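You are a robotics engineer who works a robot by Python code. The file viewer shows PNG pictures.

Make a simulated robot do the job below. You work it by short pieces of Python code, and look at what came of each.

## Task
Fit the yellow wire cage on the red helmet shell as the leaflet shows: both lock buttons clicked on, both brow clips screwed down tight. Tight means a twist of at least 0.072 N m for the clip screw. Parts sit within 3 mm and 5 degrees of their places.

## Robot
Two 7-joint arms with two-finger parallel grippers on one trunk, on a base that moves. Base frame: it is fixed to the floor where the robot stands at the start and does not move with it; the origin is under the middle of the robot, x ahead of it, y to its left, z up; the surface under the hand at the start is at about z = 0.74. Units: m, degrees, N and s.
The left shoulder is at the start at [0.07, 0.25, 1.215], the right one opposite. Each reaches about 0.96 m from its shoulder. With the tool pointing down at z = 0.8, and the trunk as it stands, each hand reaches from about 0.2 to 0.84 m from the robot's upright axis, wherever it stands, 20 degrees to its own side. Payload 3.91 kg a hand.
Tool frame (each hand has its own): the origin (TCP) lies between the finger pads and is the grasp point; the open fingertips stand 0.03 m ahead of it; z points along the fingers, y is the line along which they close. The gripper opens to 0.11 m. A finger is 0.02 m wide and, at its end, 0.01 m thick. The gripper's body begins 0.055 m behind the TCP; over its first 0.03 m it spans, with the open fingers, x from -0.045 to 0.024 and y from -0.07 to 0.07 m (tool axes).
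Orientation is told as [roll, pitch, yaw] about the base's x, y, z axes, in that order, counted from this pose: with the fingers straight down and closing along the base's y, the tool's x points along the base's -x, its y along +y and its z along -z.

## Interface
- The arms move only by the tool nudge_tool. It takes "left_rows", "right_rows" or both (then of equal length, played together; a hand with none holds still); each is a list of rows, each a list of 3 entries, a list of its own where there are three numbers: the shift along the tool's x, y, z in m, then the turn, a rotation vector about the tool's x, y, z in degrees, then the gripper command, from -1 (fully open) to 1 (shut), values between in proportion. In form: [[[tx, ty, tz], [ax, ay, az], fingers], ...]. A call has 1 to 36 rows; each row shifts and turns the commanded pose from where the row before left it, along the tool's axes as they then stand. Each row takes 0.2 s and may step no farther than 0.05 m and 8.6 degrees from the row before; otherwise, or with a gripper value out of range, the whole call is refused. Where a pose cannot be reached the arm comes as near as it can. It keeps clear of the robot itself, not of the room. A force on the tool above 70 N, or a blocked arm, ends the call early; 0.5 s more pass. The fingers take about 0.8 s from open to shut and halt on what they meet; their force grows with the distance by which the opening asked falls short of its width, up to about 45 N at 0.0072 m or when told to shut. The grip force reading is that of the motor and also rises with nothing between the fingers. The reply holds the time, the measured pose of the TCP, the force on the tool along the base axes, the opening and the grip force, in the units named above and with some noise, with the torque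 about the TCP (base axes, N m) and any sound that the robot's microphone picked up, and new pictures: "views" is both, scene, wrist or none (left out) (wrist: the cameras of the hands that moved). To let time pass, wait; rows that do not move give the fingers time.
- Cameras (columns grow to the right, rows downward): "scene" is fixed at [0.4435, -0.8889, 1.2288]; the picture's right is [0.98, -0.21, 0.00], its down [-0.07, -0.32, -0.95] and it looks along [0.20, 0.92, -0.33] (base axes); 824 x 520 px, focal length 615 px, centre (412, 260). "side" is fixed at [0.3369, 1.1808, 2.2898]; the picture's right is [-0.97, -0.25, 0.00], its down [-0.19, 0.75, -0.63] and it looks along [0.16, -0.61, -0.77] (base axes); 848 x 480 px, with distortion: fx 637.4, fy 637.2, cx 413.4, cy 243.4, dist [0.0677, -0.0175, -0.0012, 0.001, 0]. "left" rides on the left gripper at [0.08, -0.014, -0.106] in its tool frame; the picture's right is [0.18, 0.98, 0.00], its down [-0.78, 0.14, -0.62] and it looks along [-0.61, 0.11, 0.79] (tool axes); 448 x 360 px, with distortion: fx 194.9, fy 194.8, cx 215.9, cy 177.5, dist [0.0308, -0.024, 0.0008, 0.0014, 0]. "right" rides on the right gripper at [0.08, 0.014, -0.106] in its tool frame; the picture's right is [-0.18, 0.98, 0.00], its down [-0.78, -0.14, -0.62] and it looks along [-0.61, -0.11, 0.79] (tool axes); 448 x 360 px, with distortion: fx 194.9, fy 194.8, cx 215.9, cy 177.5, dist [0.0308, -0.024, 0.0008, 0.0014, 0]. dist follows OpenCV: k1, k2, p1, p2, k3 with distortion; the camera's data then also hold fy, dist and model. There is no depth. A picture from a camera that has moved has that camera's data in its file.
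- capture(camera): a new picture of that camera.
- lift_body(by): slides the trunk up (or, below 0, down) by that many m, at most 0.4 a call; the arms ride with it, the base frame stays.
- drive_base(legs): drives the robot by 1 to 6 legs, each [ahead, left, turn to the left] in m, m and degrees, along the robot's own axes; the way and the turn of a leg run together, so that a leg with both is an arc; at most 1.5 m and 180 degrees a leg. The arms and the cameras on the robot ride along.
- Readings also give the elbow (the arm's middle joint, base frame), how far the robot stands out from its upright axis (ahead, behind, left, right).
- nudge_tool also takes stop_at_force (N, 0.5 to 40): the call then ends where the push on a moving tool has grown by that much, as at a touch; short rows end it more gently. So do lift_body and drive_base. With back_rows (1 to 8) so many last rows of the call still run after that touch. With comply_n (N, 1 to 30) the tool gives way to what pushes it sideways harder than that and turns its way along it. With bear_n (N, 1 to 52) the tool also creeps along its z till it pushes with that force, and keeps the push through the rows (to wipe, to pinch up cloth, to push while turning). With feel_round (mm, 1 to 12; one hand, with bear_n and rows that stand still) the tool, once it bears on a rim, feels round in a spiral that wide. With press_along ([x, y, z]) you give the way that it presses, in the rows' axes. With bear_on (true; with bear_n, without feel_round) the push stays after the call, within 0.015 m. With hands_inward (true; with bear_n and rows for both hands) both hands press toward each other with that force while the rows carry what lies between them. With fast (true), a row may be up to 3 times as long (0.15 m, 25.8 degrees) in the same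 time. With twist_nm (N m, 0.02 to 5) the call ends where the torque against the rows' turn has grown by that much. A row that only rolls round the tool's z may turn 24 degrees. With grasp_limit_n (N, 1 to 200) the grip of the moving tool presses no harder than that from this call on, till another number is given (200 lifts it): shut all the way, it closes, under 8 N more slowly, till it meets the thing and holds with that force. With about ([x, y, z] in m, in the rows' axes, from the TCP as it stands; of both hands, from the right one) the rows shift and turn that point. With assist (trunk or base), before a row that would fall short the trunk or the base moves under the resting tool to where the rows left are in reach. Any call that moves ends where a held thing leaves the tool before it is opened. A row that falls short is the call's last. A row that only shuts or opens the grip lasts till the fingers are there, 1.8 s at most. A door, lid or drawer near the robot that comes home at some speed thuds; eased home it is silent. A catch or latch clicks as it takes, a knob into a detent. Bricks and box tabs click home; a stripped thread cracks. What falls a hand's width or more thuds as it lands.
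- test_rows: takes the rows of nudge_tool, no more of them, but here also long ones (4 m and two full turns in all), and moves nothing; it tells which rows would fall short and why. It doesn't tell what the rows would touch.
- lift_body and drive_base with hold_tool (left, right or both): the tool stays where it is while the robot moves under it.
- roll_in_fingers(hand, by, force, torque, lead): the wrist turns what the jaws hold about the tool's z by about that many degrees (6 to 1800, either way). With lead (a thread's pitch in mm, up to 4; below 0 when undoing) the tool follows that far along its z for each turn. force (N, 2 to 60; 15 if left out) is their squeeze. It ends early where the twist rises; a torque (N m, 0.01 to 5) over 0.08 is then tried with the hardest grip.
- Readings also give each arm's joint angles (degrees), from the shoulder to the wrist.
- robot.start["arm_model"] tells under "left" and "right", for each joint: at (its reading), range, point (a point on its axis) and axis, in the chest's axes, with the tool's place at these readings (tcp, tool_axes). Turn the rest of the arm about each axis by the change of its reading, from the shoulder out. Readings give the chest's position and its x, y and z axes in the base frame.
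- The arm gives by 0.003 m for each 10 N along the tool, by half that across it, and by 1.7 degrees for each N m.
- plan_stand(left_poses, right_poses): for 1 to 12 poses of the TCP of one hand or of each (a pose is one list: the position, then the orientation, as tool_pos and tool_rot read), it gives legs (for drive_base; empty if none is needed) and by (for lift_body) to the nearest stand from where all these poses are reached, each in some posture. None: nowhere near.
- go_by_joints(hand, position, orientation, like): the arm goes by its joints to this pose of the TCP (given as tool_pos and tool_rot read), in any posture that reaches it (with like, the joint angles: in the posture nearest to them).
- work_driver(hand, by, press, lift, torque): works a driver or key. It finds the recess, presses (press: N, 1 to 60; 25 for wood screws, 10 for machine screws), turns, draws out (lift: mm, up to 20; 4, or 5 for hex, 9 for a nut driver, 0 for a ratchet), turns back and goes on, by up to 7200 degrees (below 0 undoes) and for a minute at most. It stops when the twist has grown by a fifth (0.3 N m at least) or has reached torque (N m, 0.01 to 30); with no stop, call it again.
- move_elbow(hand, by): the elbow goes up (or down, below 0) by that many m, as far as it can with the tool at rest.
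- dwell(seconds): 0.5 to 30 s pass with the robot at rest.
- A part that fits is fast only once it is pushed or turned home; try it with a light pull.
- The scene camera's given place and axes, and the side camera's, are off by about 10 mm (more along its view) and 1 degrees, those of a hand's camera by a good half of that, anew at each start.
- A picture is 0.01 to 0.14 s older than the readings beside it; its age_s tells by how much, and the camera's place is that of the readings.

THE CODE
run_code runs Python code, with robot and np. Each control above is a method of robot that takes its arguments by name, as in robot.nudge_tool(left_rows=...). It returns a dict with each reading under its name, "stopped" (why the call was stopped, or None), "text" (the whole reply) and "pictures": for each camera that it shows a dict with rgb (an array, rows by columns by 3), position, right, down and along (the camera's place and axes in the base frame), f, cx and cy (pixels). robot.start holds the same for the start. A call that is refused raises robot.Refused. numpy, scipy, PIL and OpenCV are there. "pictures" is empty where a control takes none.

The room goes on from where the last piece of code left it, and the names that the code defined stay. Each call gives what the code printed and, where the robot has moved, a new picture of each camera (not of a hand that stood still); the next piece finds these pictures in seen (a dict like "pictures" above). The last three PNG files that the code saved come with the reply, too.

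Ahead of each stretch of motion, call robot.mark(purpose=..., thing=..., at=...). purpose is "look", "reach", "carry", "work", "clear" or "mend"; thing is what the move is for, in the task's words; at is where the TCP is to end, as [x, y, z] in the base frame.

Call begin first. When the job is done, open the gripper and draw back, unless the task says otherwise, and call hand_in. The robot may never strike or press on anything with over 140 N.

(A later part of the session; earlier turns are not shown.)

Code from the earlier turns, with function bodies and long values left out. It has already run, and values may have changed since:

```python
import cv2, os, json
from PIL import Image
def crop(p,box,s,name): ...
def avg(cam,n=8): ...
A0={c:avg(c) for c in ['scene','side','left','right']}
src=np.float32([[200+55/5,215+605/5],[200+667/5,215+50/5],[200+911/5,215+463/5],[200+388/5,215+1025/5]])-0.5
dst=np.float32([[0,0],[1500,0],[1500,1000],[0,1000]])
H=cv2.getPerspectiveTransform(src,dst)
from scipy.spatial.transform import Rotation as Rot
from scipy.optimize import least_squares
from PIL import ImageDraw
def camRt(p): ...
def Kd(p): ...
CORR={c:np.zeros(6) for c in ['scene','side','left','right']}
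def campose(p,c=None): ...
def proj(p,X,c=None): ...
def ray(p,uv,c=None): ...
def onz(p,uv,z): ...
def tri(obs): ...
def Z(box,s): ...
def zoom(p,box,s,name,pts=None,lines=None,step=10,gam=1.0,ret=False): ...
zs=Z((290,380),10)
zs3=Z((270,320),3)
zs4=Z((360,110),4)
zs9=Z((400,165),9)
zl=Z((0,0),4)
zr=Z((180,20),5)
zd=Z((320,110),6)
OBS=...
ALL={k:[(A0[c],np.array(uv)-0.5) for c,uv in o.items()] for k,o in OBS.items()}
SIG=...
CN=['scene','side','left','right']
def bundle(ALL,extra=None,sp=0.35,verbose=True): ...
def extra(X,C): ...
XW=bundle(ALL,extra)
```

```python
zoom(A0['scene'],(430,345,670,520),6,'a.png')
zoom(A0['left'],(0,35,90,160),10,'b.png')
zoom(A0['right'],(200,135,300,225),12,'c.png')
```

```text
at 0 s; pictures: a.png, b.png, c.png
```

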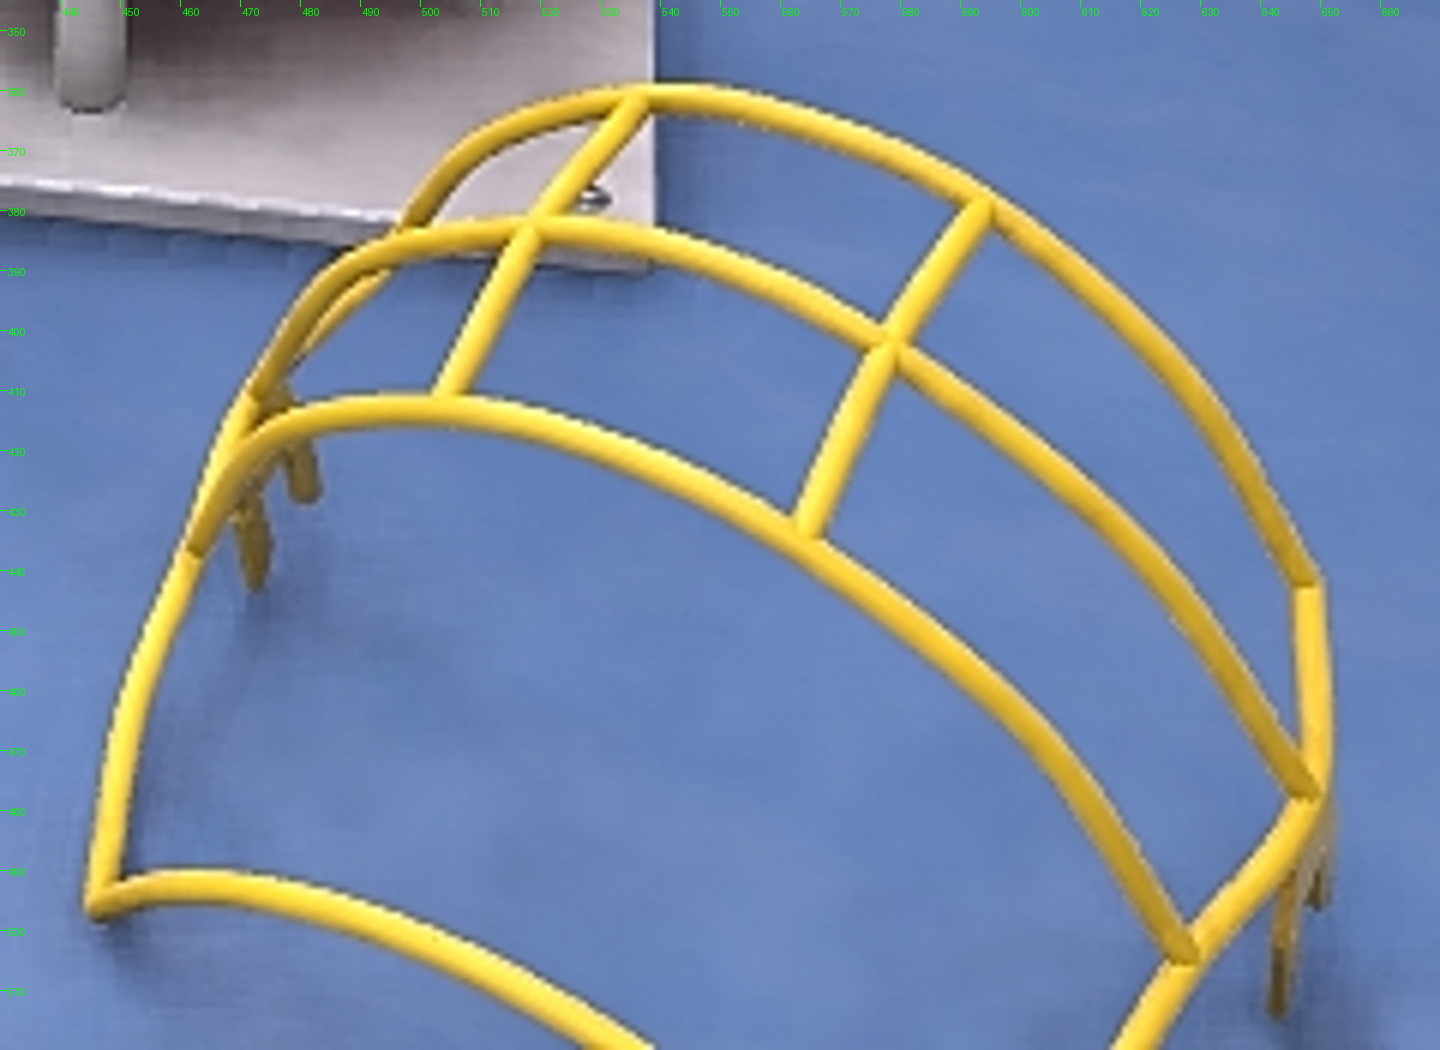

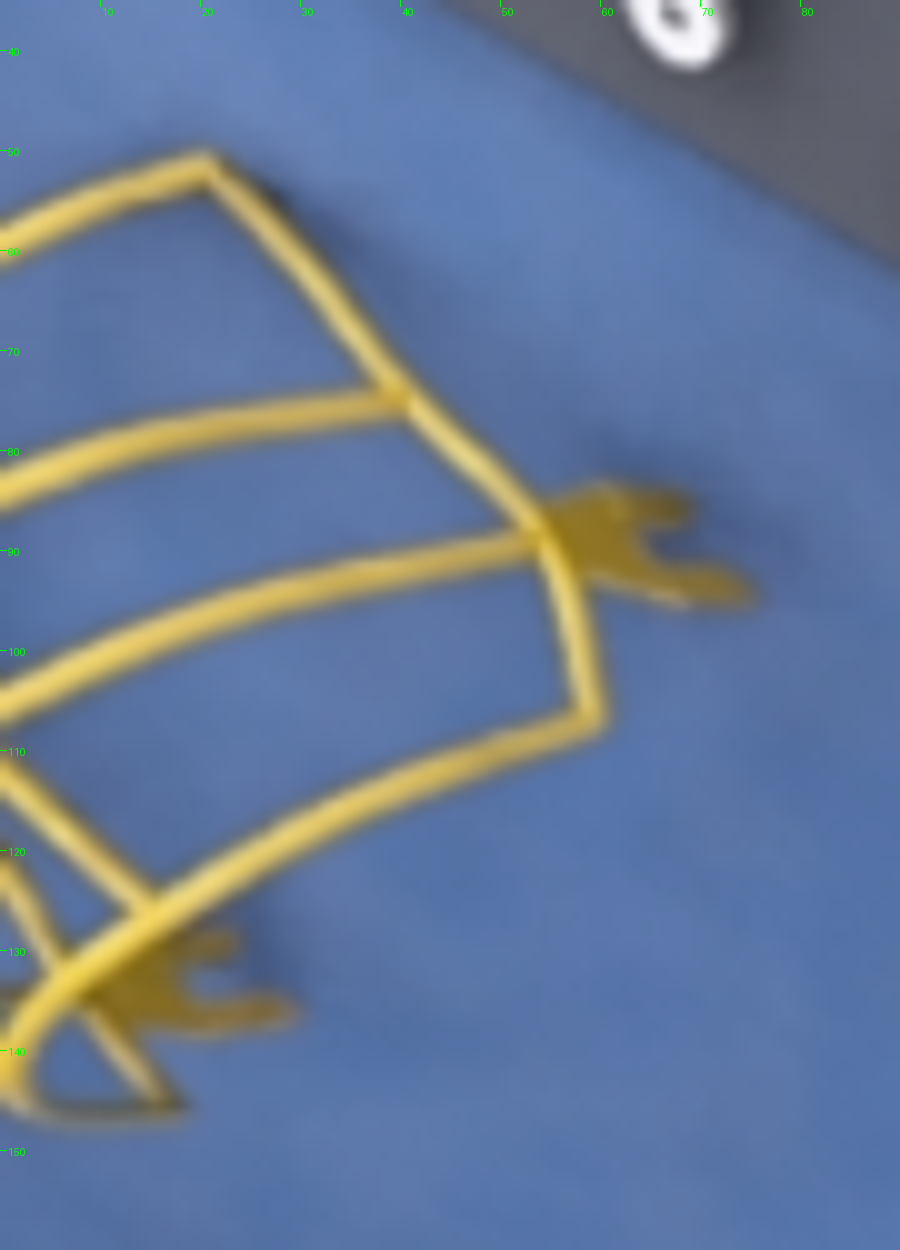

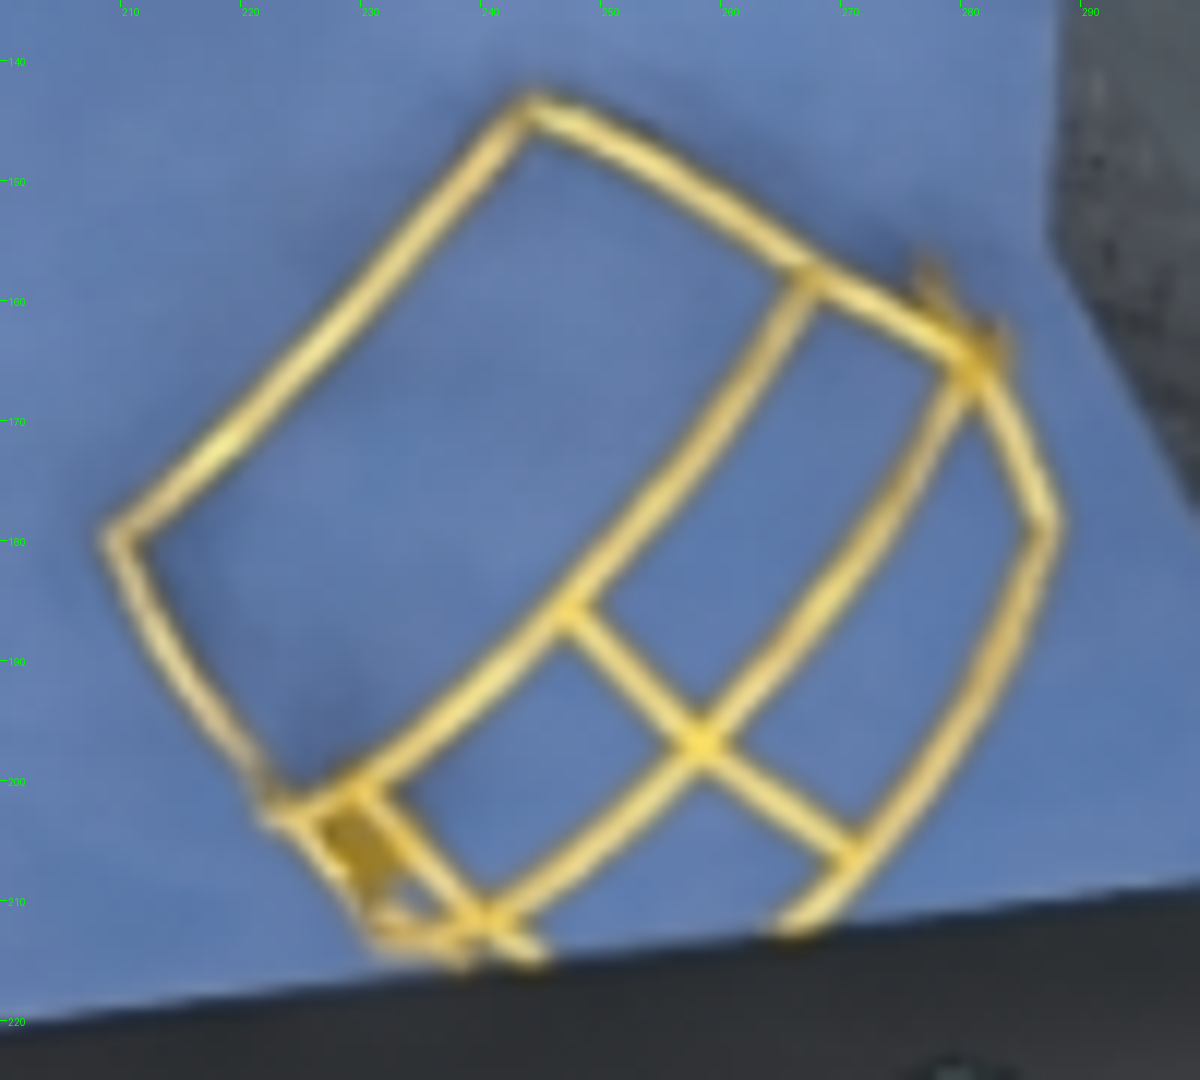

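```python
a=Z((430,345),6); b=Z((0,35),10); c_=Z((200,135),12)
CO={
'cornerL':dict(scene=a(100,906),left=b(207,168),right=c_(530,108)),
'cornerR':dict(right=c_(118,540)),
'T1L':dict(scene=a(192,552),left=b(402,400),right=c_(812,280)),
'T2L':dict(scene=a(254,394),left=b(545,540),right=c_(975,365)),
'T3L':dict(left=b(595,720),right=c_(1048,523)),
'V1L':dict(scene=a(446,408),right=c_(570,612)),
'V2L':dict(scene=a(531,230),right=c_(705,745)),
'V3L':dict(scene=a(640,97),right=c_(855,857),left=b(158,915)),
'V1R':dict(scene=a(803,540),right=c_(355,787)),
'V2R':dict(scene=a(885,345),right=c_(487,920)),
'V3R':dict(scene=a(988,202),left=b(65,975)),
'T1R':dict(scene=a(1188,955),right=c_(275,812)),
'T2R':dict(scene=a(1308,790)),
'T3R':dict(scene=a(1308,582),left=b(178,1105)),
'F1L':dict(scene=a(256,588),left=b(692,510),right=c_(927,262)),
'F2L':dict(scene=a(307,500),left=b(755,595)),
'F1R':dict(scene=a(1277,1014),left=b(238,943)),
'F2R':dict(scene=a(1318,905),left=b(296,1015)),
}
for k in ['cageCornerL','cageX_L','cageT_L','cageB_L']: ALL.pop(k)
CG={}
for k,o in CO.items():
    if len(o)>1:
        X,r=tri([(A0[c],np.array(uv)-.5) for c,uv in o.items()]); CG[k]=X; print(k,X,r.round(1))
for k in ['V1','V2','V3','T1','T3','F1','F2']:
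    d=CG[k+'L']-CG[k+'R']; print(k,np.linalg.norm(d),np.degrees(np.arctan2(-d[0],d[1])),d[2],(CG[k+'L']+CG[k+'R'])/2)
zoom(A0['side'],(385,120,440,195),14,'a.png',pts=[proj(A0['side'],X)+.5 for X in CG.values()])
```

```text
cornerL [ 0.6072 -0.3514  0.7384] [ 0.1 -0.2  0.2 -0.2 -0.5 -0.2]
T1L [ 0.6419 -0.2948  0.7731] [ 0.4 -0.4  0.2 -0.4 -0.5 -0.6]
T2L [ 0.6646 -0.2621  0.7858] [ 0.  -0.3  0.3 -0.2 -0.6  0. ]
T3L [ 0.6977 -0.2491  0.8061] [ 0.1 -0.2 -0.   0.2]
V1L [ 0.6675 -0.3598  0.8463] [ 0.1 -0.1 -0.1 -0.5]
V2L [ 0.692  -0.3362  0.8661] [ 0.1 -0.1 -0.1 -0.4]
V3L [ 0.7259 -0.3067  0.8737] [ 0.1  0.1  0.2  0.3  0.  -0.3]
V1R [ 0.7126 -0.4112  0.8469] [-0.1  0.1  0.1  0.4]
V2R [ 0.7384 -0.3865  0.8665] [-0.  0.  0.  0.]
V3R [ 0.7719 -0.3531  0.8683] [-3.3  2.6 -1.6  8.4]
T1R [ 0.7791 -0.4405  0.772 ] [ 0.5 -0.6 -0.7 -2.4]
T3R [ 0.8271 -0.3921  0.8061] [-0.2  0.2 -0.1  0.6]
F1L [ 0.6685 -0.2594  0.7342] [ 0.5 -0.3  0.2 -0.7 -0.3 -0.3]
F2L [ 0.6847 -0.2437  0.7432] [ 0.3 -0.1  0.1 -0.5]
F1R [ 0.8135 -0.4215  0.7347] [ 0.3 -0.2  0.2 -0.9]
F2R [ 0.8305 -0.4059  0.7432] [ 0.2 -0.2  0.1 -0.7]
V1 0.06840052936404893 41.258739860834204 -0.0006450616095818873 [ 0.6901 -0.3855  0.8466]
V2 0.06840133185993515 42.69327416545776 -0.0003857814212862021 [ 0.7152 -0.3613  0.8663]
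V3 0.06559102817386807 44.7582085283768 0.005441745402756326 [ 0.7489 -0.3299  0.871 ]
T1 0.20013588106001026 43.29959738877073 0.001079344654371317 [ 0.7105 -0.3677  0.7725]
T3 0.19286644335166783 42.17163744000386 -5.514664448313944e-05 [ 0.7624 -0.3206  0.8061]
F1 0.21748662806063424 41.80830615363789 -0.00047929438124671986 [ 0.741  -0.3404  0.7345]
F2 0.218092175207427 41.93902691486098 7.787276870008242e-07 [ 0.7576 -0.3248  0.7432]
at 0 s; pictures: a.png
```

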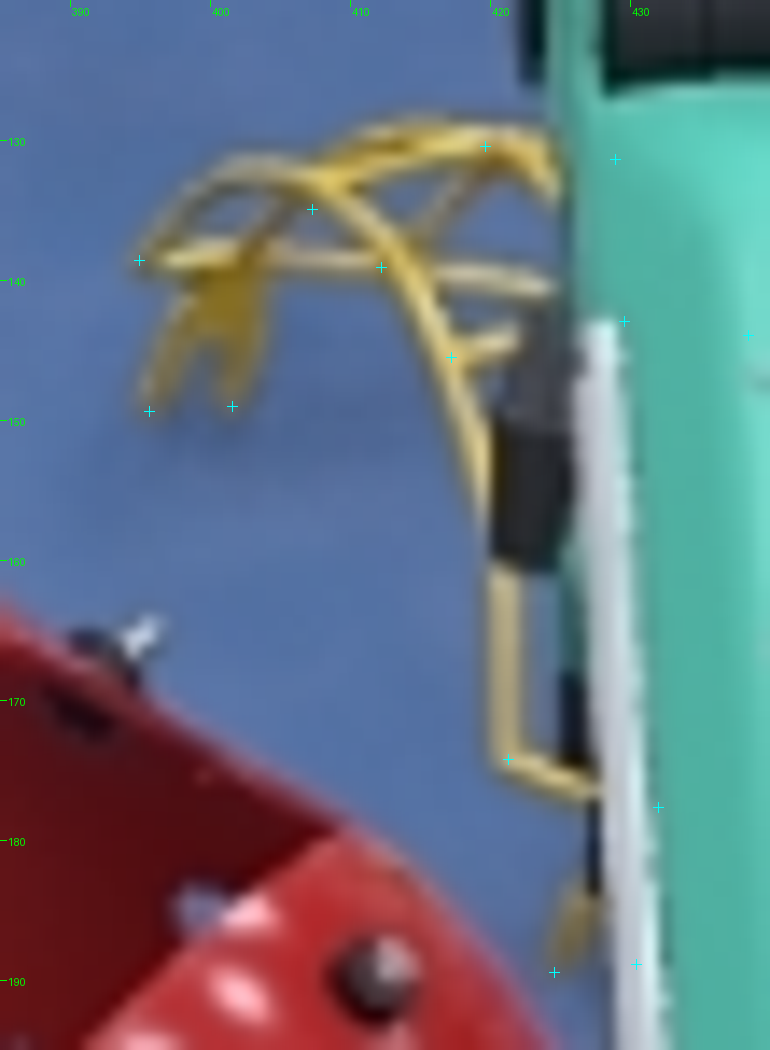

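```python
import time
d_=Z((385,120),14)
CO['V3R'].pop('left'); CO['F1R']['side']=d_(232,412); CO['F2R']['side']=d_(149,413); CO['T3R']['side']=d_(143,260); CO['T3L']['side']=d_(505,760);CO['F2L']['side']=d_(556,966)
nodes=['corner','T1','T2','T3','V1','V2','V3','F1','F2']
def Rz(a): return Rot.from_euler('z',a,degrees=True).as_matrix()
def Ry(a): return Rot.from_euler('y',a,degrees=True).as_matrix()
def Rx(a): return Rot.from_euler('x',a,degrees=True).as_matrix()
def cres(x):
    yaw,v0=x[:2]; M=x[2:].reshape(-1,3); R=Rz(yaw); r=[]
    for n,m in zip(nodes,M):
        for s,sg in (('L',1),('R',-1)):
            X=R@np.array([m[0],v0+sg*m[1],m[2]])
            for c,uv in CO[n+s].items(): r.append(proj(A0[c],X)-(np.array(uv)-.5))
    return np.concatenate(r)
R=Rz(42); v0=(R.T@np.array([.741,-.3404,0]))[1]
x0=[42,v0]+[q for n in nodes for q in (R.T@CG[n+'L']-[0,v0,0])]
s=least_squares(cres,x0,loss='soft_l1',f_scale=.5); print(s.x[:2],np.abs(s.fun).max(),s.fun.std())
Mc=dict(zip(nodes,s.x[2:].reshape(-1,3))); cyaw,cv0=s.x[:2]
o=(Mc['F1']+Mc['F2'])/2; d=Mc['F2']-Mc['F1']; tilt=np.degrees(np.arctan2(d[2],d[0])); print('tilt',tilt)
Rc0=Rz(cyaw)@Ry(-tilt); pc0=Rz(cyaw)@np.array([o[0],cv0,o[2]])
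CM={n:Ry(-tilt).T@(Mc[n]-[o[0],0,o[2]]) for n in nodes}
for n in nodes: print(n,Mc[n],CM[n])
print(pc0)
# leaflet, driver
zs_=lambda x,y:np.array([x,y])-.5
for nm,obs in dict(leaf_topR=[('side',(200+667/5,215+50/5)),('left',(0,0))]).items(): pass
print('leaf botR',tri([(A0['side'],zs_(200+911/5,215+463/5)),(A0['left'],zs_(*zl(1025,508)))]))
print('leaf botL',onz(A0['side'],zs_(200+388/5,215+1025/5),.737))
print('leaf topL',tri([(A0['side'],zs_(200+55/5,215+605/5)),(A0['scene'],zs_(*zs4(556,103)))]))
print('handle end',tri([(A0['side'],zs_(200+355/5,215+133/5)),(A0['scene'],zs_(*zs4(1046,742)))]))
print('handle front',tri([(A0['side'],zs_(200+403/5,215+262/5)),(A0['scene'],zs_(*zs4(845,706))),(A0['left'],zs_(*zl(864,827)))]))
zoom(A0['scene'],(525,265,635,315),12,'a.png')
zoom(A0['left'],(180,175,260,225),14,'b.png')
zoom(A0['side'],(255,230,305,285),16,'c.png')
```

```text
[42.1247 -0.749 ] 2.441087081806927 0.48273344362049364
tilt 22.007328734195013
corner [0.2147 0.0809 0.7384] [-0.1095  0.0809  0.0439]
T1 [0.2789 0.1004 0.7738] [-0.0366  0.1004  0.0526]
T2 [0.3171 0.1087 0.7866] [0.0036 0.1087 0.0502]
T3 [0.3505 0.0965 0.8062] [0.0418 0.0965 0.0559]
V1 [0.253  0.034  0.8468] [-0.0333  0.034   0.13  ]
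V2 [0.2863 0.0339 0.8675] [0.0053 0.0339 0.1368]
V3 [0.3328 0.0347 0.874 ] [0.0509 0.0347 0.1254]
F1 [0.3214 0.1088 0.7341] [-0.0122  0.1088  0.    ]
F2 [0.3439 0.109  0.7432] [0.0122 0.109  0.    ]
[ 0.7491 -0.3324  0.7387]
leaf botR (array([0.6897, 0.238 , 0.7429]), array([-0.1216, -0.0704,  0.0446, -0.1247]))
leaf botL [0.8521 0.6249 0.737 ]
leaf topL (array([0.9925, 0.566 , 0.9976]), array([ 0.2217,  0.198 ,  0.2757, -0.1541]))
handle end (array([1.0881, 0.0981, 0.7533]), array([ 0.1321,  0.1287,  0.0986, -0.0597]))
handle front (array([1.0235, 0.18  , 0.7461]), array([ 0.419 ,  0.5577,  0.691 , -0.6324, -0.0963, -0.947 ]))
at 0 s; pictures: a.png, b.png, c.png
```

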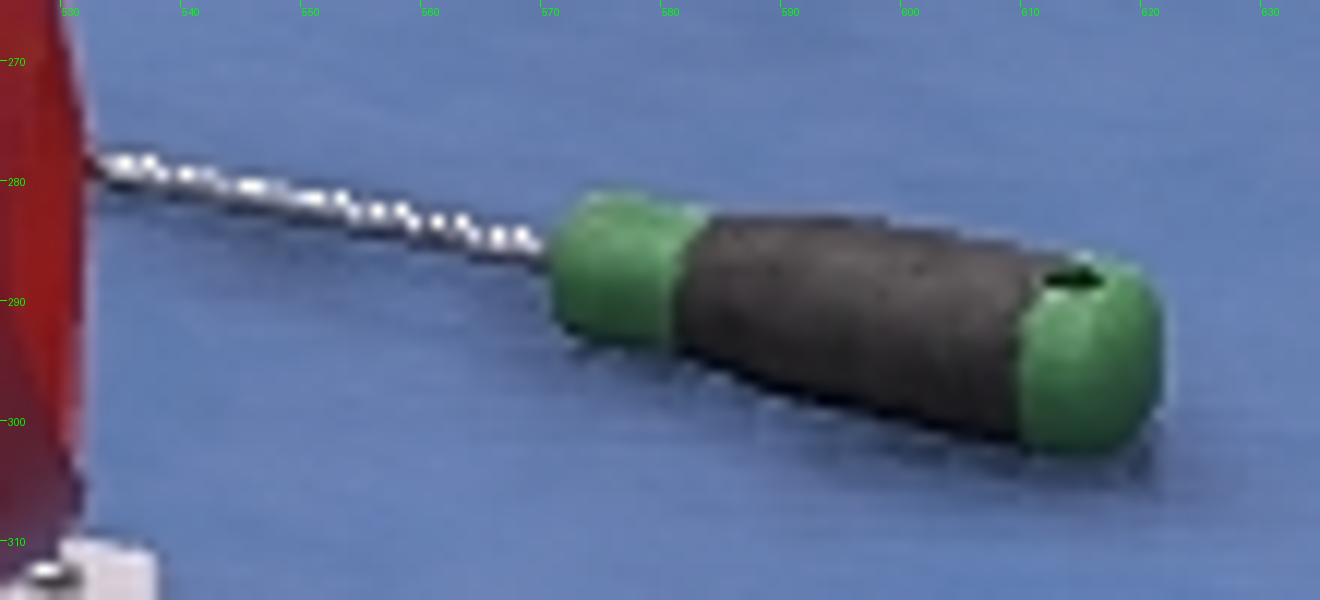

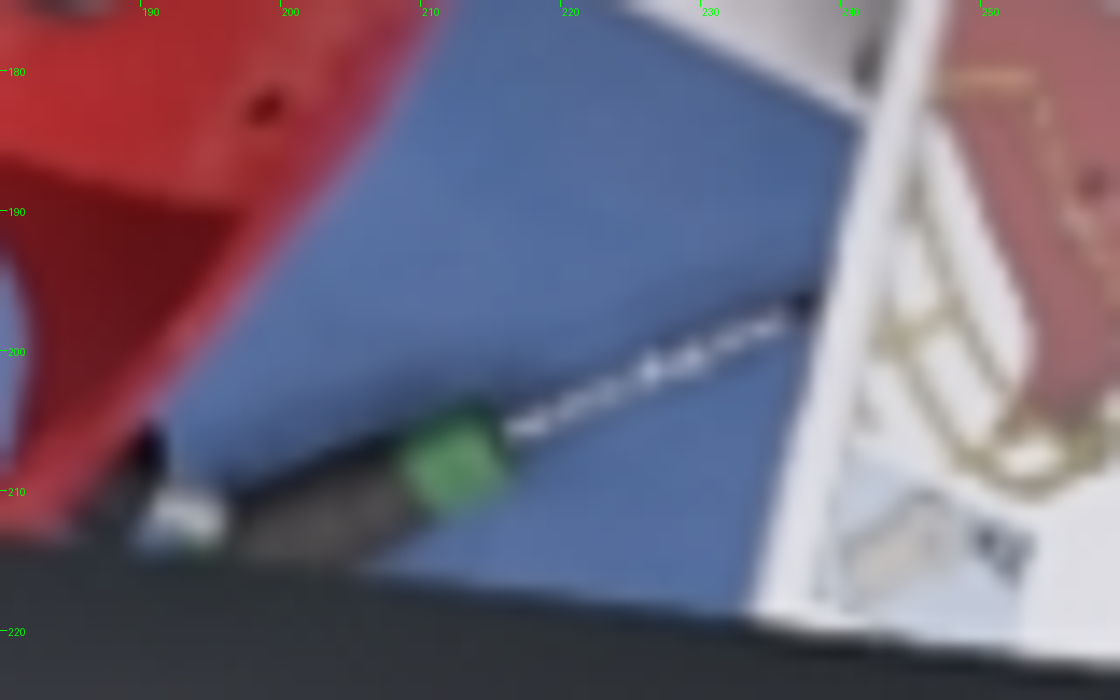

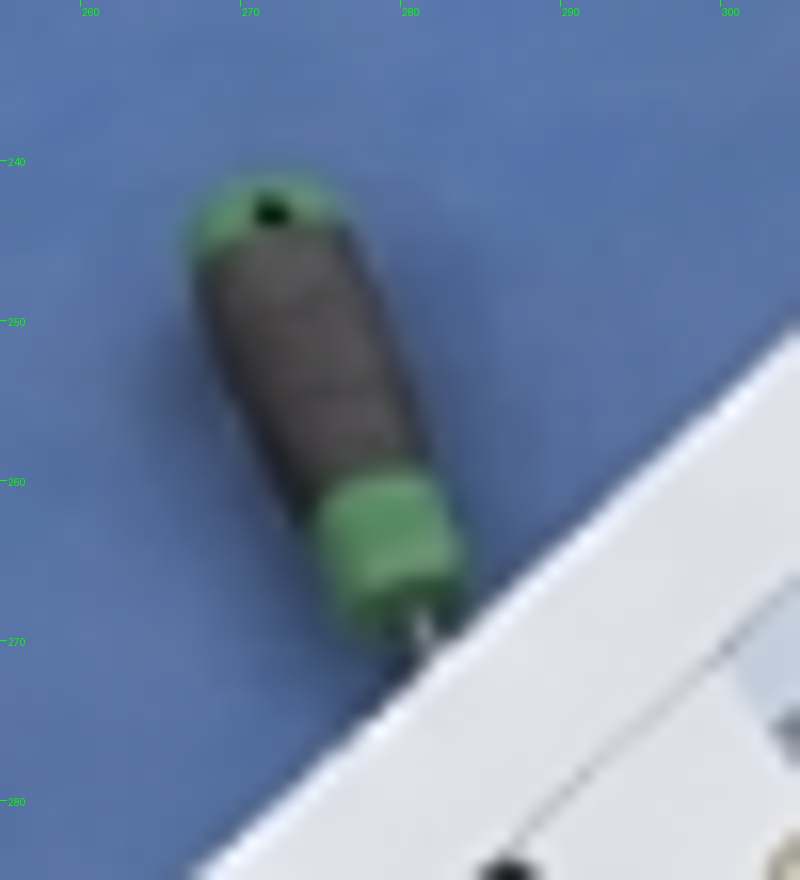

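```python
from scipy.interpolate import CubicSpline, PchipInterpolator
from scipy.spatial.transform import Slerp, RotationSpline
R0=np.diag([-1.,1,-1])
def rpy2R(r): return Rot.from_euler('xyz',r,degrees=True).as_matrix()@R0
def R2rpy(R): return Rot.from_matrix(R@R0.T).as_euler('xyz',degrees=True)
ST=dict(robot.start)
def upd(r):
    for k,v in r.items():
        if k!='pictures': ST[k]=v
    return r
def pose(h): return np.array(ST[h+'_tool_pos'],float),rpy2R(ST[h+'_tool_rot'])
def g_of(gap): return float(np.clip(1-2*gap/.11,-1,1))
GR={'left':-1.,'right':-1.}
def avg(cam,n=8):
    ims=[];ps=[]
    for i in range(n):
        r=robot.capture(camera=cam); p=r['pictures'][cam]; ims.append(p['rgb'].astype(np.float32)); ps.append(p)
    p=dict(p); p['rgb']=np.clip(np.mean(ims,0)+.5,0,255).astype(np.uint8); p['name']=cam
    for k in ['position','right','down','along']: p[k]=np.mean([q[k] for q in ps],0)
    return p
def dense(p0,Ra,wps,N=400):
    P=np.array([p0]+[w[0] for w in wps]); Rs=Rot.from_matrix([Ra]+[w[1] for w in wps])
    seg=[max(np.linalg.norm(P[i+1]-P[i]),(Rs[i].inv()*Rs[i+1]).magnitude()*0.15,1e-4) for i in range(len(P)-1)]
    s=np.concatenate([[0],np.cumsum(seg)]); ss=np.linspace(0,s[-1],N)
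    PP=PchipInterpolator(s,P)(ss) if len(P)>2 else np.array([np.interp(ss,s,P[:,k]) for k in range(3)]).T
    return ss,s,PP,Slerp(s,Rs)(ss)
def plan(h,wps,grip=None,v=.04,w=8.,n=None,start=None,ease=True,gspan=(0,1)):
    p0,Ra=start if start else pose(h)
    ss,s,PP,RR=dense(p0,Ra,wps)
    cost=np.maximum(np.linalg.norm(np.diff(PP,axis=0),axis=1)/v,np.degrees((RR[:-1].inv()*RR[1:]).magnitude())/w)+1e-9
    C=np.concatenate([[0],np.cumsum(cost)])
    if n is None: n=int(np.ceil(C[-1]+(1.6 if ease else 0)))
    n=max(n,1)
    wt=np.ones(n)
    if ease and n>=3:
        wt[0]=wt[-1]=.45
        if n>=5: wt[1]=wt[-2]=.8
    t=np.cumsum(wt)/wt.sum()*C[-1]; si=np.clip(np.interp(t,C,ss),0,ss[-1])
    Ps=np.array([np.interp(si,ss,PP[:,k]) for k in range(3)]).T; Rs=Slerp(ss,RR)(si).as_matrix()
    g0=GR[h]; g1=g0 if grip is None else grip
    rows=[];p,R=p0,Ra
    for i in range(n):
        f=np.clip(((i+1)/n-gspan[0])/(gspan[1]-gspan[0]),0,1)
        rows.append([(R.T@(Ps[i]-p)).tolist(),np.degrees(Rot.from_matrix(R.T@Rs[i]).as_rotvec()).tolist(),float(g0+(g1-g0)*f)]); p,R=Ps[i],Rs[i]
    return rows
def still(h,n=1,g=None): return [[[0,0,0],[0,0,0],GR[h] if g is None else g] for _ in range(n)]
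def show(r,hs=('left','right')):
    print('t',r.get('clock'),'stopped:',r['stopped'])
    for h in hs: print(' ',h,r.get(h+'_tool_pos'),r.get(h+'_tool_rot'),'F',r.get(h+'_force'),'T',r.get(h+'_ft_torque'),'gap',r.get(h+'_finger_gap'),'gf',r.get(h+'_grip_force'),'q',r.get(h+'_joint angles'))
    known=('clock','left_','right_','trunk','robot x','stands','chest')
    for l in r['text'].split('\n'):
        if l and not l.startswith(known): print('  |',l)
def run(left=None,right=None,**kw):
    a={}
    if left is not None: a['left_rows']=left
    if right is not None: a['right_rows']=right
    r=upd(robot.nudge_tool(**a,**kw))
    if left is not None: GR['left']=left[-1][2]
    if right is not None: GR['right']=right[-1][2]
    show(r,[h for h,x in (('left',left),('right',right)) if x is not None]); return r
def test(left=None,right=None):
    a={}
    if left is not None: a['left_rows']=left
    if right is not None: a['right_rows']=right
    r=robot.test_rows(**a); print(r['text']); return r
HY=-23.4; Rh=Rz(HY); ph=np.array([.7907,-.0143,.9565])
gl=np.array([-.014,0,.1335+.012])
pg=pc0+Rc0@gl; Rg=Rc0@R0
pre=pg-Rg[:,2]*.055
print(pg,R2rpy(Rg),pre)
rows=plan('right',[(pre-Rg[:,2]*.05,Rg),(pre,Rg)],g_of(.098)); print(len(rows))
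pm=ph+Rh@(gl-[0,0,.017]); Rm=Rh@R0
r2=plan('right',[(pg,Rg),(pg+[0,0,.15],Rg),(pm+[-.02,-.15,.13],Rz(0)@R0),(pm+[0,0,.1],Rm),(pm,Rm)],start=(pre,Rg),v=.1,w=15)
r=test(right=rows+r2); print(r.keys())
print(robot.capture(camera='right')['text'])
```

```text
[ 0.699  -0.3777  0.8683] [  0.     -22.0073  42.1247] [ 0.6837 -0.3915  0.9193]
11
right hand would fall short: row 7, 8, 9, 10, 11, 12, 13, 14, 15 (row 7: joint 7 at its end (1 is at the shoulder); short by 0.026 m and 5.0 degrees; another posture of the arm reaches the last pose; with assist the robot looks for a place from which the rows are in reach)
dict_keys(['stopped', 'text', 'right hand would fall short', 'pictures'])
taken
at 0 s; pictures: scene, side
```

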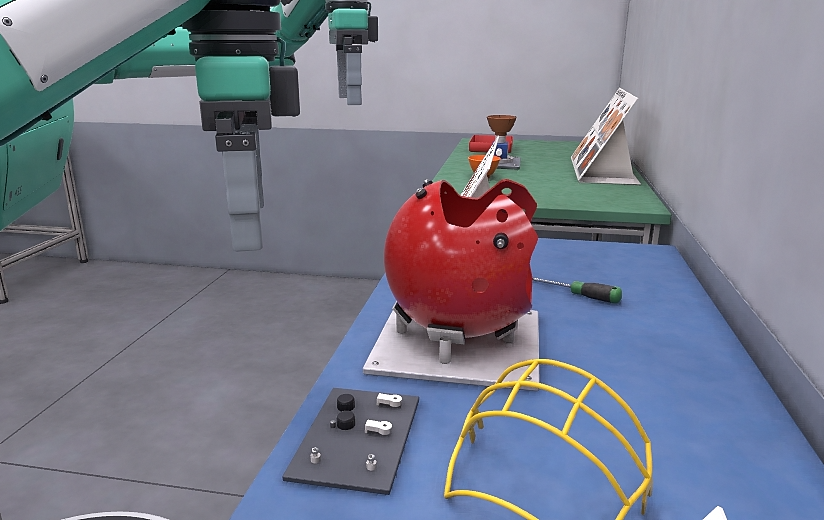

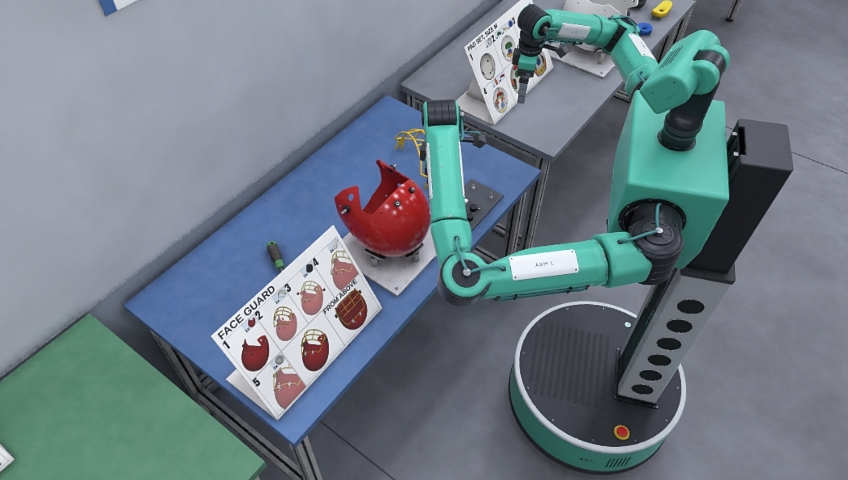

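```python
AM=robot.start['arm_model']
def expm(ax,th):
    K=np.array([[0,-ax[2],ax[1]],[ax[2],0,-ax[0]],[-ax[1],ax[0],0]]); return np.eye(3)+np.sin(th)*K+(1-np.cos(th))*K@K
MA={h:dict(at=np.array(AM[h]['at']),rg=np.array(AM[h]['range']),pt=np.array(AM[h]['point']),ax=np.array([np.array(a)/np.linalg.norm(a) for a in AM[h]['axis']]),tcp=np.array(AM[h]['tcp']),R=np.array(AM[h]['tool_axes']).T) for h in ('left','right')}
def chest(): return np.array(ST['chest position']),np.array(ST['chest axes']).T
def fk(h,q,ch=None,full=False):
    m=MA[h]; cp,cR=ch if ch else chest(); R=cR.copy(); t=cp.copy(); pts=[];axs=[]
    for i in range(7):
        pts.append(R@m['pt'][i]+t); axs.append(R@m['ax'][i])
        E=expm(m['ax'][i],np.radians(q[i]-m['at'][i])); t=t+R@(m['pt'][i]-E@m['pt'][i]); R=R@E
    p=R@m['tcp']+t; Rt=R@m['R']
    return (p,Rt,np.array(pts),np.array(axs)) if full else (p,Rt)
def ik(h,p,R,q0,ch=None,it=80,center=0.0):
    m=MA[h]; q=np.array(q0,float); lo,hi=m['rg'].T; mid=(lo+hi)/2
    for _ in range(it):
        pp,RR,pts,axs=fk(h,q,ch,True)
        e=np.concatenate([p-pp,.3*Rot.from_matrix(R@RR.T).as_rotvec()])
        if np.linalg.norm(e)<2e-4 and center==0: break
        J=np.vstack([np.cross(axs,pp-pts).T,.3*axs.T])
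        free=np.ones(7)
        for _2 in range(2):
            Jf=J*free; Ji=Jf.T@np.linalg.inv(Jf@Jf.T+1e-4*np.eye(6)); dq=Ji@e
            if center: 
                x=(q-mid)/((hi-lo)/2); dq=dq+(np.eye(7)-Ji@Jf)@(-center*x**5*free)
            free=free*~(((q<=lo+1e-6)&(dq<0))|((q>=hi-1e-6)&(dq>0)))
        dq=np.degrees(dq); dq*=min(1,12/ (np.abs(dq).max()+1e-9)); q=np.clip(q+dq,lo,hi)
    pp,RR=fk(h,q,ch); return q,np.linalg.norm(p-pp),np.degrees(Rot.from_matrix(R@RR.T).magnitude())
def margin(h,q): lo,hi=MA[h]['rg'].T; return np.minimum(q-lo,hi-q).min()
def iks(h,p,R,ch=None,n=14,seed=0):
    rs=np.random.RandomState(seed); lo,hi=MA[h]['rg'].T; out=[]
    for i in range(n):
        q,e,a=ik(h,p,R,lo+(hi-lo)*(.15+.7*rs.rand(7)),ch,60,.3)
        if e<.002 and a<1 and not any(np.abs(q-o).max()<15 for o in out): out.append(q)
    return out
def follow(h,poses,q0=None,ch=None,pr=True,steps=8,center=.1):
    q=np.array(ST[h+'_joint angles'] if q0 is None else q0,float); p0,Ra=fk(h,q,ch); out=[]
    for p,R in poses:
        sl=Slerp([0,1],Rot.from_matrix([Ra,R])); worst=0
        for t in np.linspace(0,1,steps+1)[1:]:
            q,e,a=ik(h,p0+(p-p0)*t,sl(t).as_matrix(),q,ch,8,center); worst=max(worst,e+a*.005)
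        p0,Ra=p,R; out.append((q,worst))
        if pr: print('  ',p.round(3),R2rpy(R).round(0),q.round(0),'worst',round(worst,4),'margin',round(margin(h,q)),'elbow',fk(h,q,ch,True)[2][3].round(2))
    return out
for h in ('left','right'): print(fk(h,ST[h+'_joint angles'])[0],pose(h)[0])
for nm,(p,R) in dict(g=(pg,Rg),gflip=(pg,Rg@Rz(180)),m=(pm,Rm),mflip=(pm,Rm@Rz(180))).items():
    print(nm)
    for q in iks('right',p,R): print('  ',q.round(0),round(margin('right',q)),fk('right',q,None,True)[2][3].round(2))
```

```text
[0.5604 0.0982 1.1711] [0.5635 0.0983 1.1688]
[ 0.4177 -0.3954  1.1204] [ 0.4213 -0.3967  1.1179]
g
   [  43.   43.  -37.   78. -116.   78.  154.] 18 [ 0.29 -0.51  1.01]
   [ 62.  52. -72.  78. -97.  61. 159.] 13 [ 0.3  -0.56  1.1 ]
   [ 88. -18. 114.  78. 109.  72.  70.] 5 [ 0.46 -0.15  1.2 ]
   [ 47.  46. -44.  78.  68. -74. -24.] 41 [ 0.29 -0.53  1.03]
   [  38.    3.   24.   78.    7. -104.  -61.] 11 [ 0.33 -0.28  0.91]
gflip
   [ 60.  52. -68.  78. -99.  63. -21.] 52 [ 0.3  -0.55  1.09]
   [ 68.  53. -81.  78.  87. -58. 159.] 13 [ 0.31 -0.56  1.12]
   [  37.    7.   18.   78.   15. -103.  124.] 12 [ 0.32 -0.31  0.91]
   [ 69.  53. -84.  78. -92.  57. -20.] 58 [ 0.31 -0.56  1.13]
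   [ 76. -21.  94.  78. -57. -83.  76.] 2 [ 0.44 -0.13  1.12]
   [  50.  -13.   51.   78.  -23. -101.   97.] 10 [ 0.38 -0.18  0.97]
   [ 86. -19. 110.  78. -68. -74.  71.] 4 [ 0.45 -0.14  1.18]
m
   [  96.   -3.  -95.   33.  -82.   92. -121.] 20 [ 0.47 -0.21  1.26]
   [ 94.  -3. -88.  33.  91. -94.  60.] 20 [ 0.47 -0.21  1.25]
   [  88.   -4.  -65.   33.   67. -102.   58.] 13 [ 0.47 -0.2   1.21]
   [  83.   -8.  -45.   33.   47. -107.   55.] 8 [ 0.46 -0.18  1.18]
mflip
   [ 97.  -3. -97.  33. -81.  92.  59.] 20 [ 0.47 -0.21  1.26]
   [ 78. -23.  12.  33. 162. 111.  37.] 0 [ 0.44 -0.1   1.16]
   [  94.   -3.  -87.   33.   90.  -95. -120.] 20 [ 0.47 -0.21  1.24]
at 0 s; pictures: none, as the robot has not moved
```

```python
def frame(z,xh):
    z=np.array(z,float); z/=np.linalg.norm(z); x=np.array(xh,float); x=x-z*(x@z); x/=np.linalg.norm(x); return np.array([x,np.cross(z,x),z]).T
U,V,W=Rh.T
def Hh(X): return Rh.T@(np.array(X)-ph)
for k in XW: print(k,Hh(XW[k]))
print('table edge',Hh(onz(A0['scene'],(381,272),.735)),Hh(onz(A0['scene'],(232,515),.735)), 'corner',Hh(onz(A0['side'],(293,442),.735)),Hh(onz(A0['side'],(540,169),.735)),Hh(onz(A0['side'],(387,96),.735)),Hh(onz(A0['side'],(125,303),.735)))
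lbr=np.array([0.6897, 0.238 , 0.7429]); ltl=np.array([0.9925, 0.566 , 0.9976])
print('leaflet',Hh(lbr),Hh(ltl),Hh(onz(A0['side'],zs_(200+667/5,215+50/5),.9976)),'stand back',Hh(onz(A0['left'],zs_(*zl(878,687)),.737)),Hh(onz(A0['side'],zs_(200+131/5,215+820/5),.737)))
print('driver',Hh([1.0881, 0.0981, 0.7533]),Hh([1.0235, 0.18  , 0.7461]))
def chs(u,v,hd=HY,dz=0): p=ph+U*u+V*v; return (np.array([p[0],p[1],1.2152+dz]),Rz(hd))
s45=np.sqrt(.5)
btnA=np.array([.507,-.203,.75]); btnB=np.array([.524,-.157,.75])
nR=Rh@np.array([-.5,-.27,.82]); nL=Rh@np.array([-.5,.27,.82])
dd=np.array([-.62,.785,0])
KP={'cagepick':('right',pg,Rg@Rz(180)),'cageover':('right',pm+[0,0,.1],Rm@Rz(180)),'cageplace':('right',pm,Rm@Rz(180)),
'btnR_pick':('right',btnA,frame(-W,U)),'btnR_place':('right',ph-V*.135,frame(V,U)),'btnR_place45':('right',ph-V*.135,frame(V-W,-W)),
'btnL_pick':('left',btnB,frame(-W-V*.6+U*.8,W)),'btnL_place45':('left',ph+V*.135,frame(-V-W,-W)),
'clipR':('right',XW['postR']+nR*.025,frame(-nR,U)),'clipL':('left',XW['postL']+nL*.025,frame(-nL,U)),
'drvR':('right',XW['postR']+nR*.18,frame(-nR,U)),'drvL':('right',XW['postL']+nL*.18,frame(-nL,U)),
'drvpick':('left',np.array([1.035,.165,.775]),frame(-W,-dd))}
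for st in [(-.7315,-.301,0,0),(-.66,-.1,HY,0),(-.62,-.05,HY,0),(-.62,-.12,HY,0),(-.62,-.05,HY,.08)]:
    ch=chs(*st); print(st,ch[0])
    o=[]
    for k,(h,p,R) in KP.items():
        S=[q for q in iks(h,p,R,ch,8) if q[5]>0]
        o.append(k+':'+(str(int(max(margin(h,q) for q in S))) if S else 'X'))
    print('   ',o)
```

```text
tray_far_right [-0.1023 -0.1915 -0.2151]
tray_far_left [-0.2303 -0.1921 -0.2151]
tray_near_left [-0.2292 -0.3906 -0.2152]
tray_near_right [-0.1009 -0.3893 -0.215 ]
plate_nl [-0.1994 -0.1352 -0.2123]
plate_fl [-0.2012  0.1339 -0.2122]
pscrew_nl [-0.1841 -0.1193 -0.209 ]
pscrew_fl [-0.1856  0.1169 -0.2091]
clipA_hole [-0.1295 -0.2857 -0.2021]
clipB_hole [-0.13   -0.2211 -0.2021]
screwA [-0.2004 -0.3571 -0.1984]
screwB [-0.1303 -0.3555 -0.1986]
pinA [-0.2003 -0.2861 -0.2057]
postR [-0.1315 -0.034   0.052 ]
postL [-0.1312  0.0319  0.0513]
studR_tip [-0.     -0.1189 -0.0005]
studL_tip [-0.      0.1187  0.0005]
cageCornerL [-0.0344 -0.3819 -0.2166]
cageX_L [ 0.0377 -0.3345 -0.0905]
cageT_L [ 0.024  -0.3644 -0.1106]
cageB_L [ 0.0566 -0.2939 -0.0824]
table edge [-0.2745  0.296  -0.2215] [-0.2626 -0.4541 -0.2215] corner [-0.2703  0.6274 -0.2215] [-0.2581 -0.5741 -0.2215] [ 0.406  -0.5567 -0.2215] [ 0.4051  0.6291 -0.2215]
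leaflet [-0.1929  0.1914 -0.2136] [-0.0453  0.6127  0.0411] [-0.0389  0.19    0.0411] stand back [-0.0004  0.1952 -0.2195] [-0.007   0.6143 -0.2195]
driver [ 0.2283  0.2213 -0.2032] [ 0.1365  0.2708 -0.2104]
(-0.7315, -0.301, 0, 0) [-0.0002 -0.      1.2152]
    ['cagepick:58', 'cageover:12', 'cageplace:18', 'btnR_pick:41', 'btnR_place:58', 'btnR_place45:38', 'btnL_pick:14', 'btnL_place45:X', 'clipR:40', 'clipL:48', 'drvR:31', 'drvL:X', 'drvpick:X']
(-0.66, -0.1, -23.4, 0) [0.1453 0.156  1.2152]
    ['cagepick:48', 'cageover:19', 'cageplace:21', 'btnR_pick:38', 'btnR_place:55', 'btnR_place45:49', 'btnL_pick:X', 'btnL_place45:52', 'clipR:27', 'clipL:13', 'drvR:14', 'drvL:X', 'drvpick:X']
(-0.62, -0.05, -23.4, 0) [0.2018 0.186  1.2152]
    ['cagepick:47', 'cageover:25', 'cageplace:30', 'btnR_pick:31', 'btnR_place:59', 'btnR_place45:48', 'btnL_pick:0', 'btnL_place45:53', 'clipR:16', 'clipL:9', 'drvR:4', 'drvL:X', 'drvpick:29']
(-0.62, -0.12, -23.4, 0) [0.174  0.1218 1.2152]
    ['cagepick:49', 'cageover:20', 'cageplace:21', 'btnR_pick:32', 'btnR_place:56', 'btnR_place45:43', 'btnL_pick:X', 'btnL_place45:53', 'clipR:23', 'clipL:6', 'drvR:11', 'drvL:X', 'drvpick:22']
(-0.62, -0.05, -23.4, 0.08) [0.2018 0.186  1.2952]
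    ['cagepick:59', 'cageover:29', 'cageplace:31', 'btnR_pick:34', 'btnR_place:58', 'btnR_place45:48', 'btnL_pick:0', 'btnL_place45:57', 'clipR:19', 'clipL:12', 'drvR:1', 'drvL:X', 'drvpick:X']
at 0 s; pictures: none, as the robot has not moved
```

```python
for st in [(-.64,-.05,HY,0),(-.64,-.12,HY,0),(-.64,-.18,HY,0),(-.64,-.05,HY-15,0),(-.62,0,HY-20,0)]:
    ch=chs(*st); o=[]
    for az in (-30,0,30):
        b=Rz(az)@U
        S=[q for q in iks('left',btnB,frame(-W+b,W),ch,8) if q[5]>0]
        o.append((az,max(S,key=lambda q:margin('left',q)).round(0).tolist() if S else 'X'))
    print(st,o)
    o=[]
    for k in ['cagepick','cageover','cageplace','btnR_place','btnL_place45','clipR','drvpick']:
        h,p,R=KP[k]
        S=[q for q in iks(h,p,R,ch,8) if q[5]>0]
        o.append(k+':'+(str(int(max(margin(h,q) for q in S))) if S else 'X'))
    print('   ',o)
```

```text
(-0.64, -0.05, -23.4, 0) [(-30, [2.0, -12.0, -49.0, 92.0, 159.0, 59.0, 21.0]), (0, [4.0, -18.0, -54.0, 83.0, 136.0, 73.0, 57.0]), (30, [15.0, -23.0, -61.0, 68.0, 138.0, 97.0, 89.0])]
    ['cagepick:47', 'cageover:25', 'cageplace:30', 'btnR_place:60', 'btnL_place45:58', 'clipR:19', 'drvpick:9']
(-0.64, -0.12, -23.4, 0) [(-30, [-3.0, -7.0, -43.0, 101.0, 164.0, 59.0, 13.0]), (0, [-1.0, -12.0, -48.0, 94.0, 138.0, 71.0, 49.0]), (30, [3.0, -20.0, -49.0, 81.0, 125.0, 89.0, 76.0])]
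    ['cagepick:49', 'cageover:18', 'cageplace:20', 'btnR_place:55', 'btnL_place45:52', 'clipR:26', 'drvpick:X']
(-0.64, -0.18, -23.4, 0) [(-30, 'X'), (0, [-5.0, -7.0, -44.0, 102.0, 141.0, 69.0, 44.0]), (30, [-2.0, -15.0, -45.0, 91.0, 125.0, 86.0, 70.0])]
    ['cagepick:50', 'cageover:8', 'cageplace:10', 'btnR_place:49', 'btnL_place45:47', 'clipR:29', 'drvpick:X']
(-0.64, -0.05, -38.4, 0) [(-30, [-1.0, -5.0, -40.0, 101.0, 156.0, 62.0, 26.0]), (0, [1.0, -13.0, -43.0, 92.0, 134.0, 77.0, 58.0]), (30, [6.0, -21.0, -42.0, 79.0, 124.0, 94.0, 83.0])]
    ['cagepick:44', 'cageover:6', 'cageplace:8', 'btnR_place:38', 'btnL_place45:45', 'clipR:X', 'drvpick:44']
(-0.62, 0, -43.4, 0) [(-30, [-1.0, -8.0, -41.0, 98.0, 150.0, 64.0, 33.0]), (0, [3.0, -15.0, -44.0, 89.0, 131.0, 80.0, 64.0]), (30, [9.0, -23.0, -41.0, 75.0, 124.0, 98.0, 88.0])]
    ['cagepick:41', 'cageover:8', 'cageplace:10', 'btnR_place:37', 'btnL_place45:37', 'clipR:X', 'drvpick:44']
at 0 s; pictures: none, as the robot has not moved
```

```python
p,R=pose('right')
L=[]
for y in (-.055,-.07):
    for z in (.03,0,-.055,-.085,-.12): L.append(proj(A0['scene'],np.array([p+R@[x,y,z] for x in (-.045,.024)]))+.5)
zoom(A0['scene'],(130,0,400,270),4,'a.png',pts=[proj(A0['scene'],p+R@[x,y,.03])+.5 for x in(-.01,.01) for y in (-.055,.055,-.065)]+[proj(A0['scene'],A0['right']['position'])],lines=L)
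p2,R2=pose('left')
zoom(A0['side'],(400,0,600,180),6,'b.png',pts=[proj(A0['side'],A0[h]['position'])+.5 for h in ('left','right')]+[proj(A0['side'],p+R@[0,y,.03])+.5 for y in (-.06,.06)])
zoom(A0['scene'],(310,0,400,115),9,'c.png',pts=[proj(A0['scene'],p2+R2@[x,y,.03])+.5 for x in(-.01,.01) for y in (-.055,.055,-.065)]+[proj(A0['scene'],A0['left']['position'])])
```

```text
at 0 s; pictures: a.png, b.png, c.png
```

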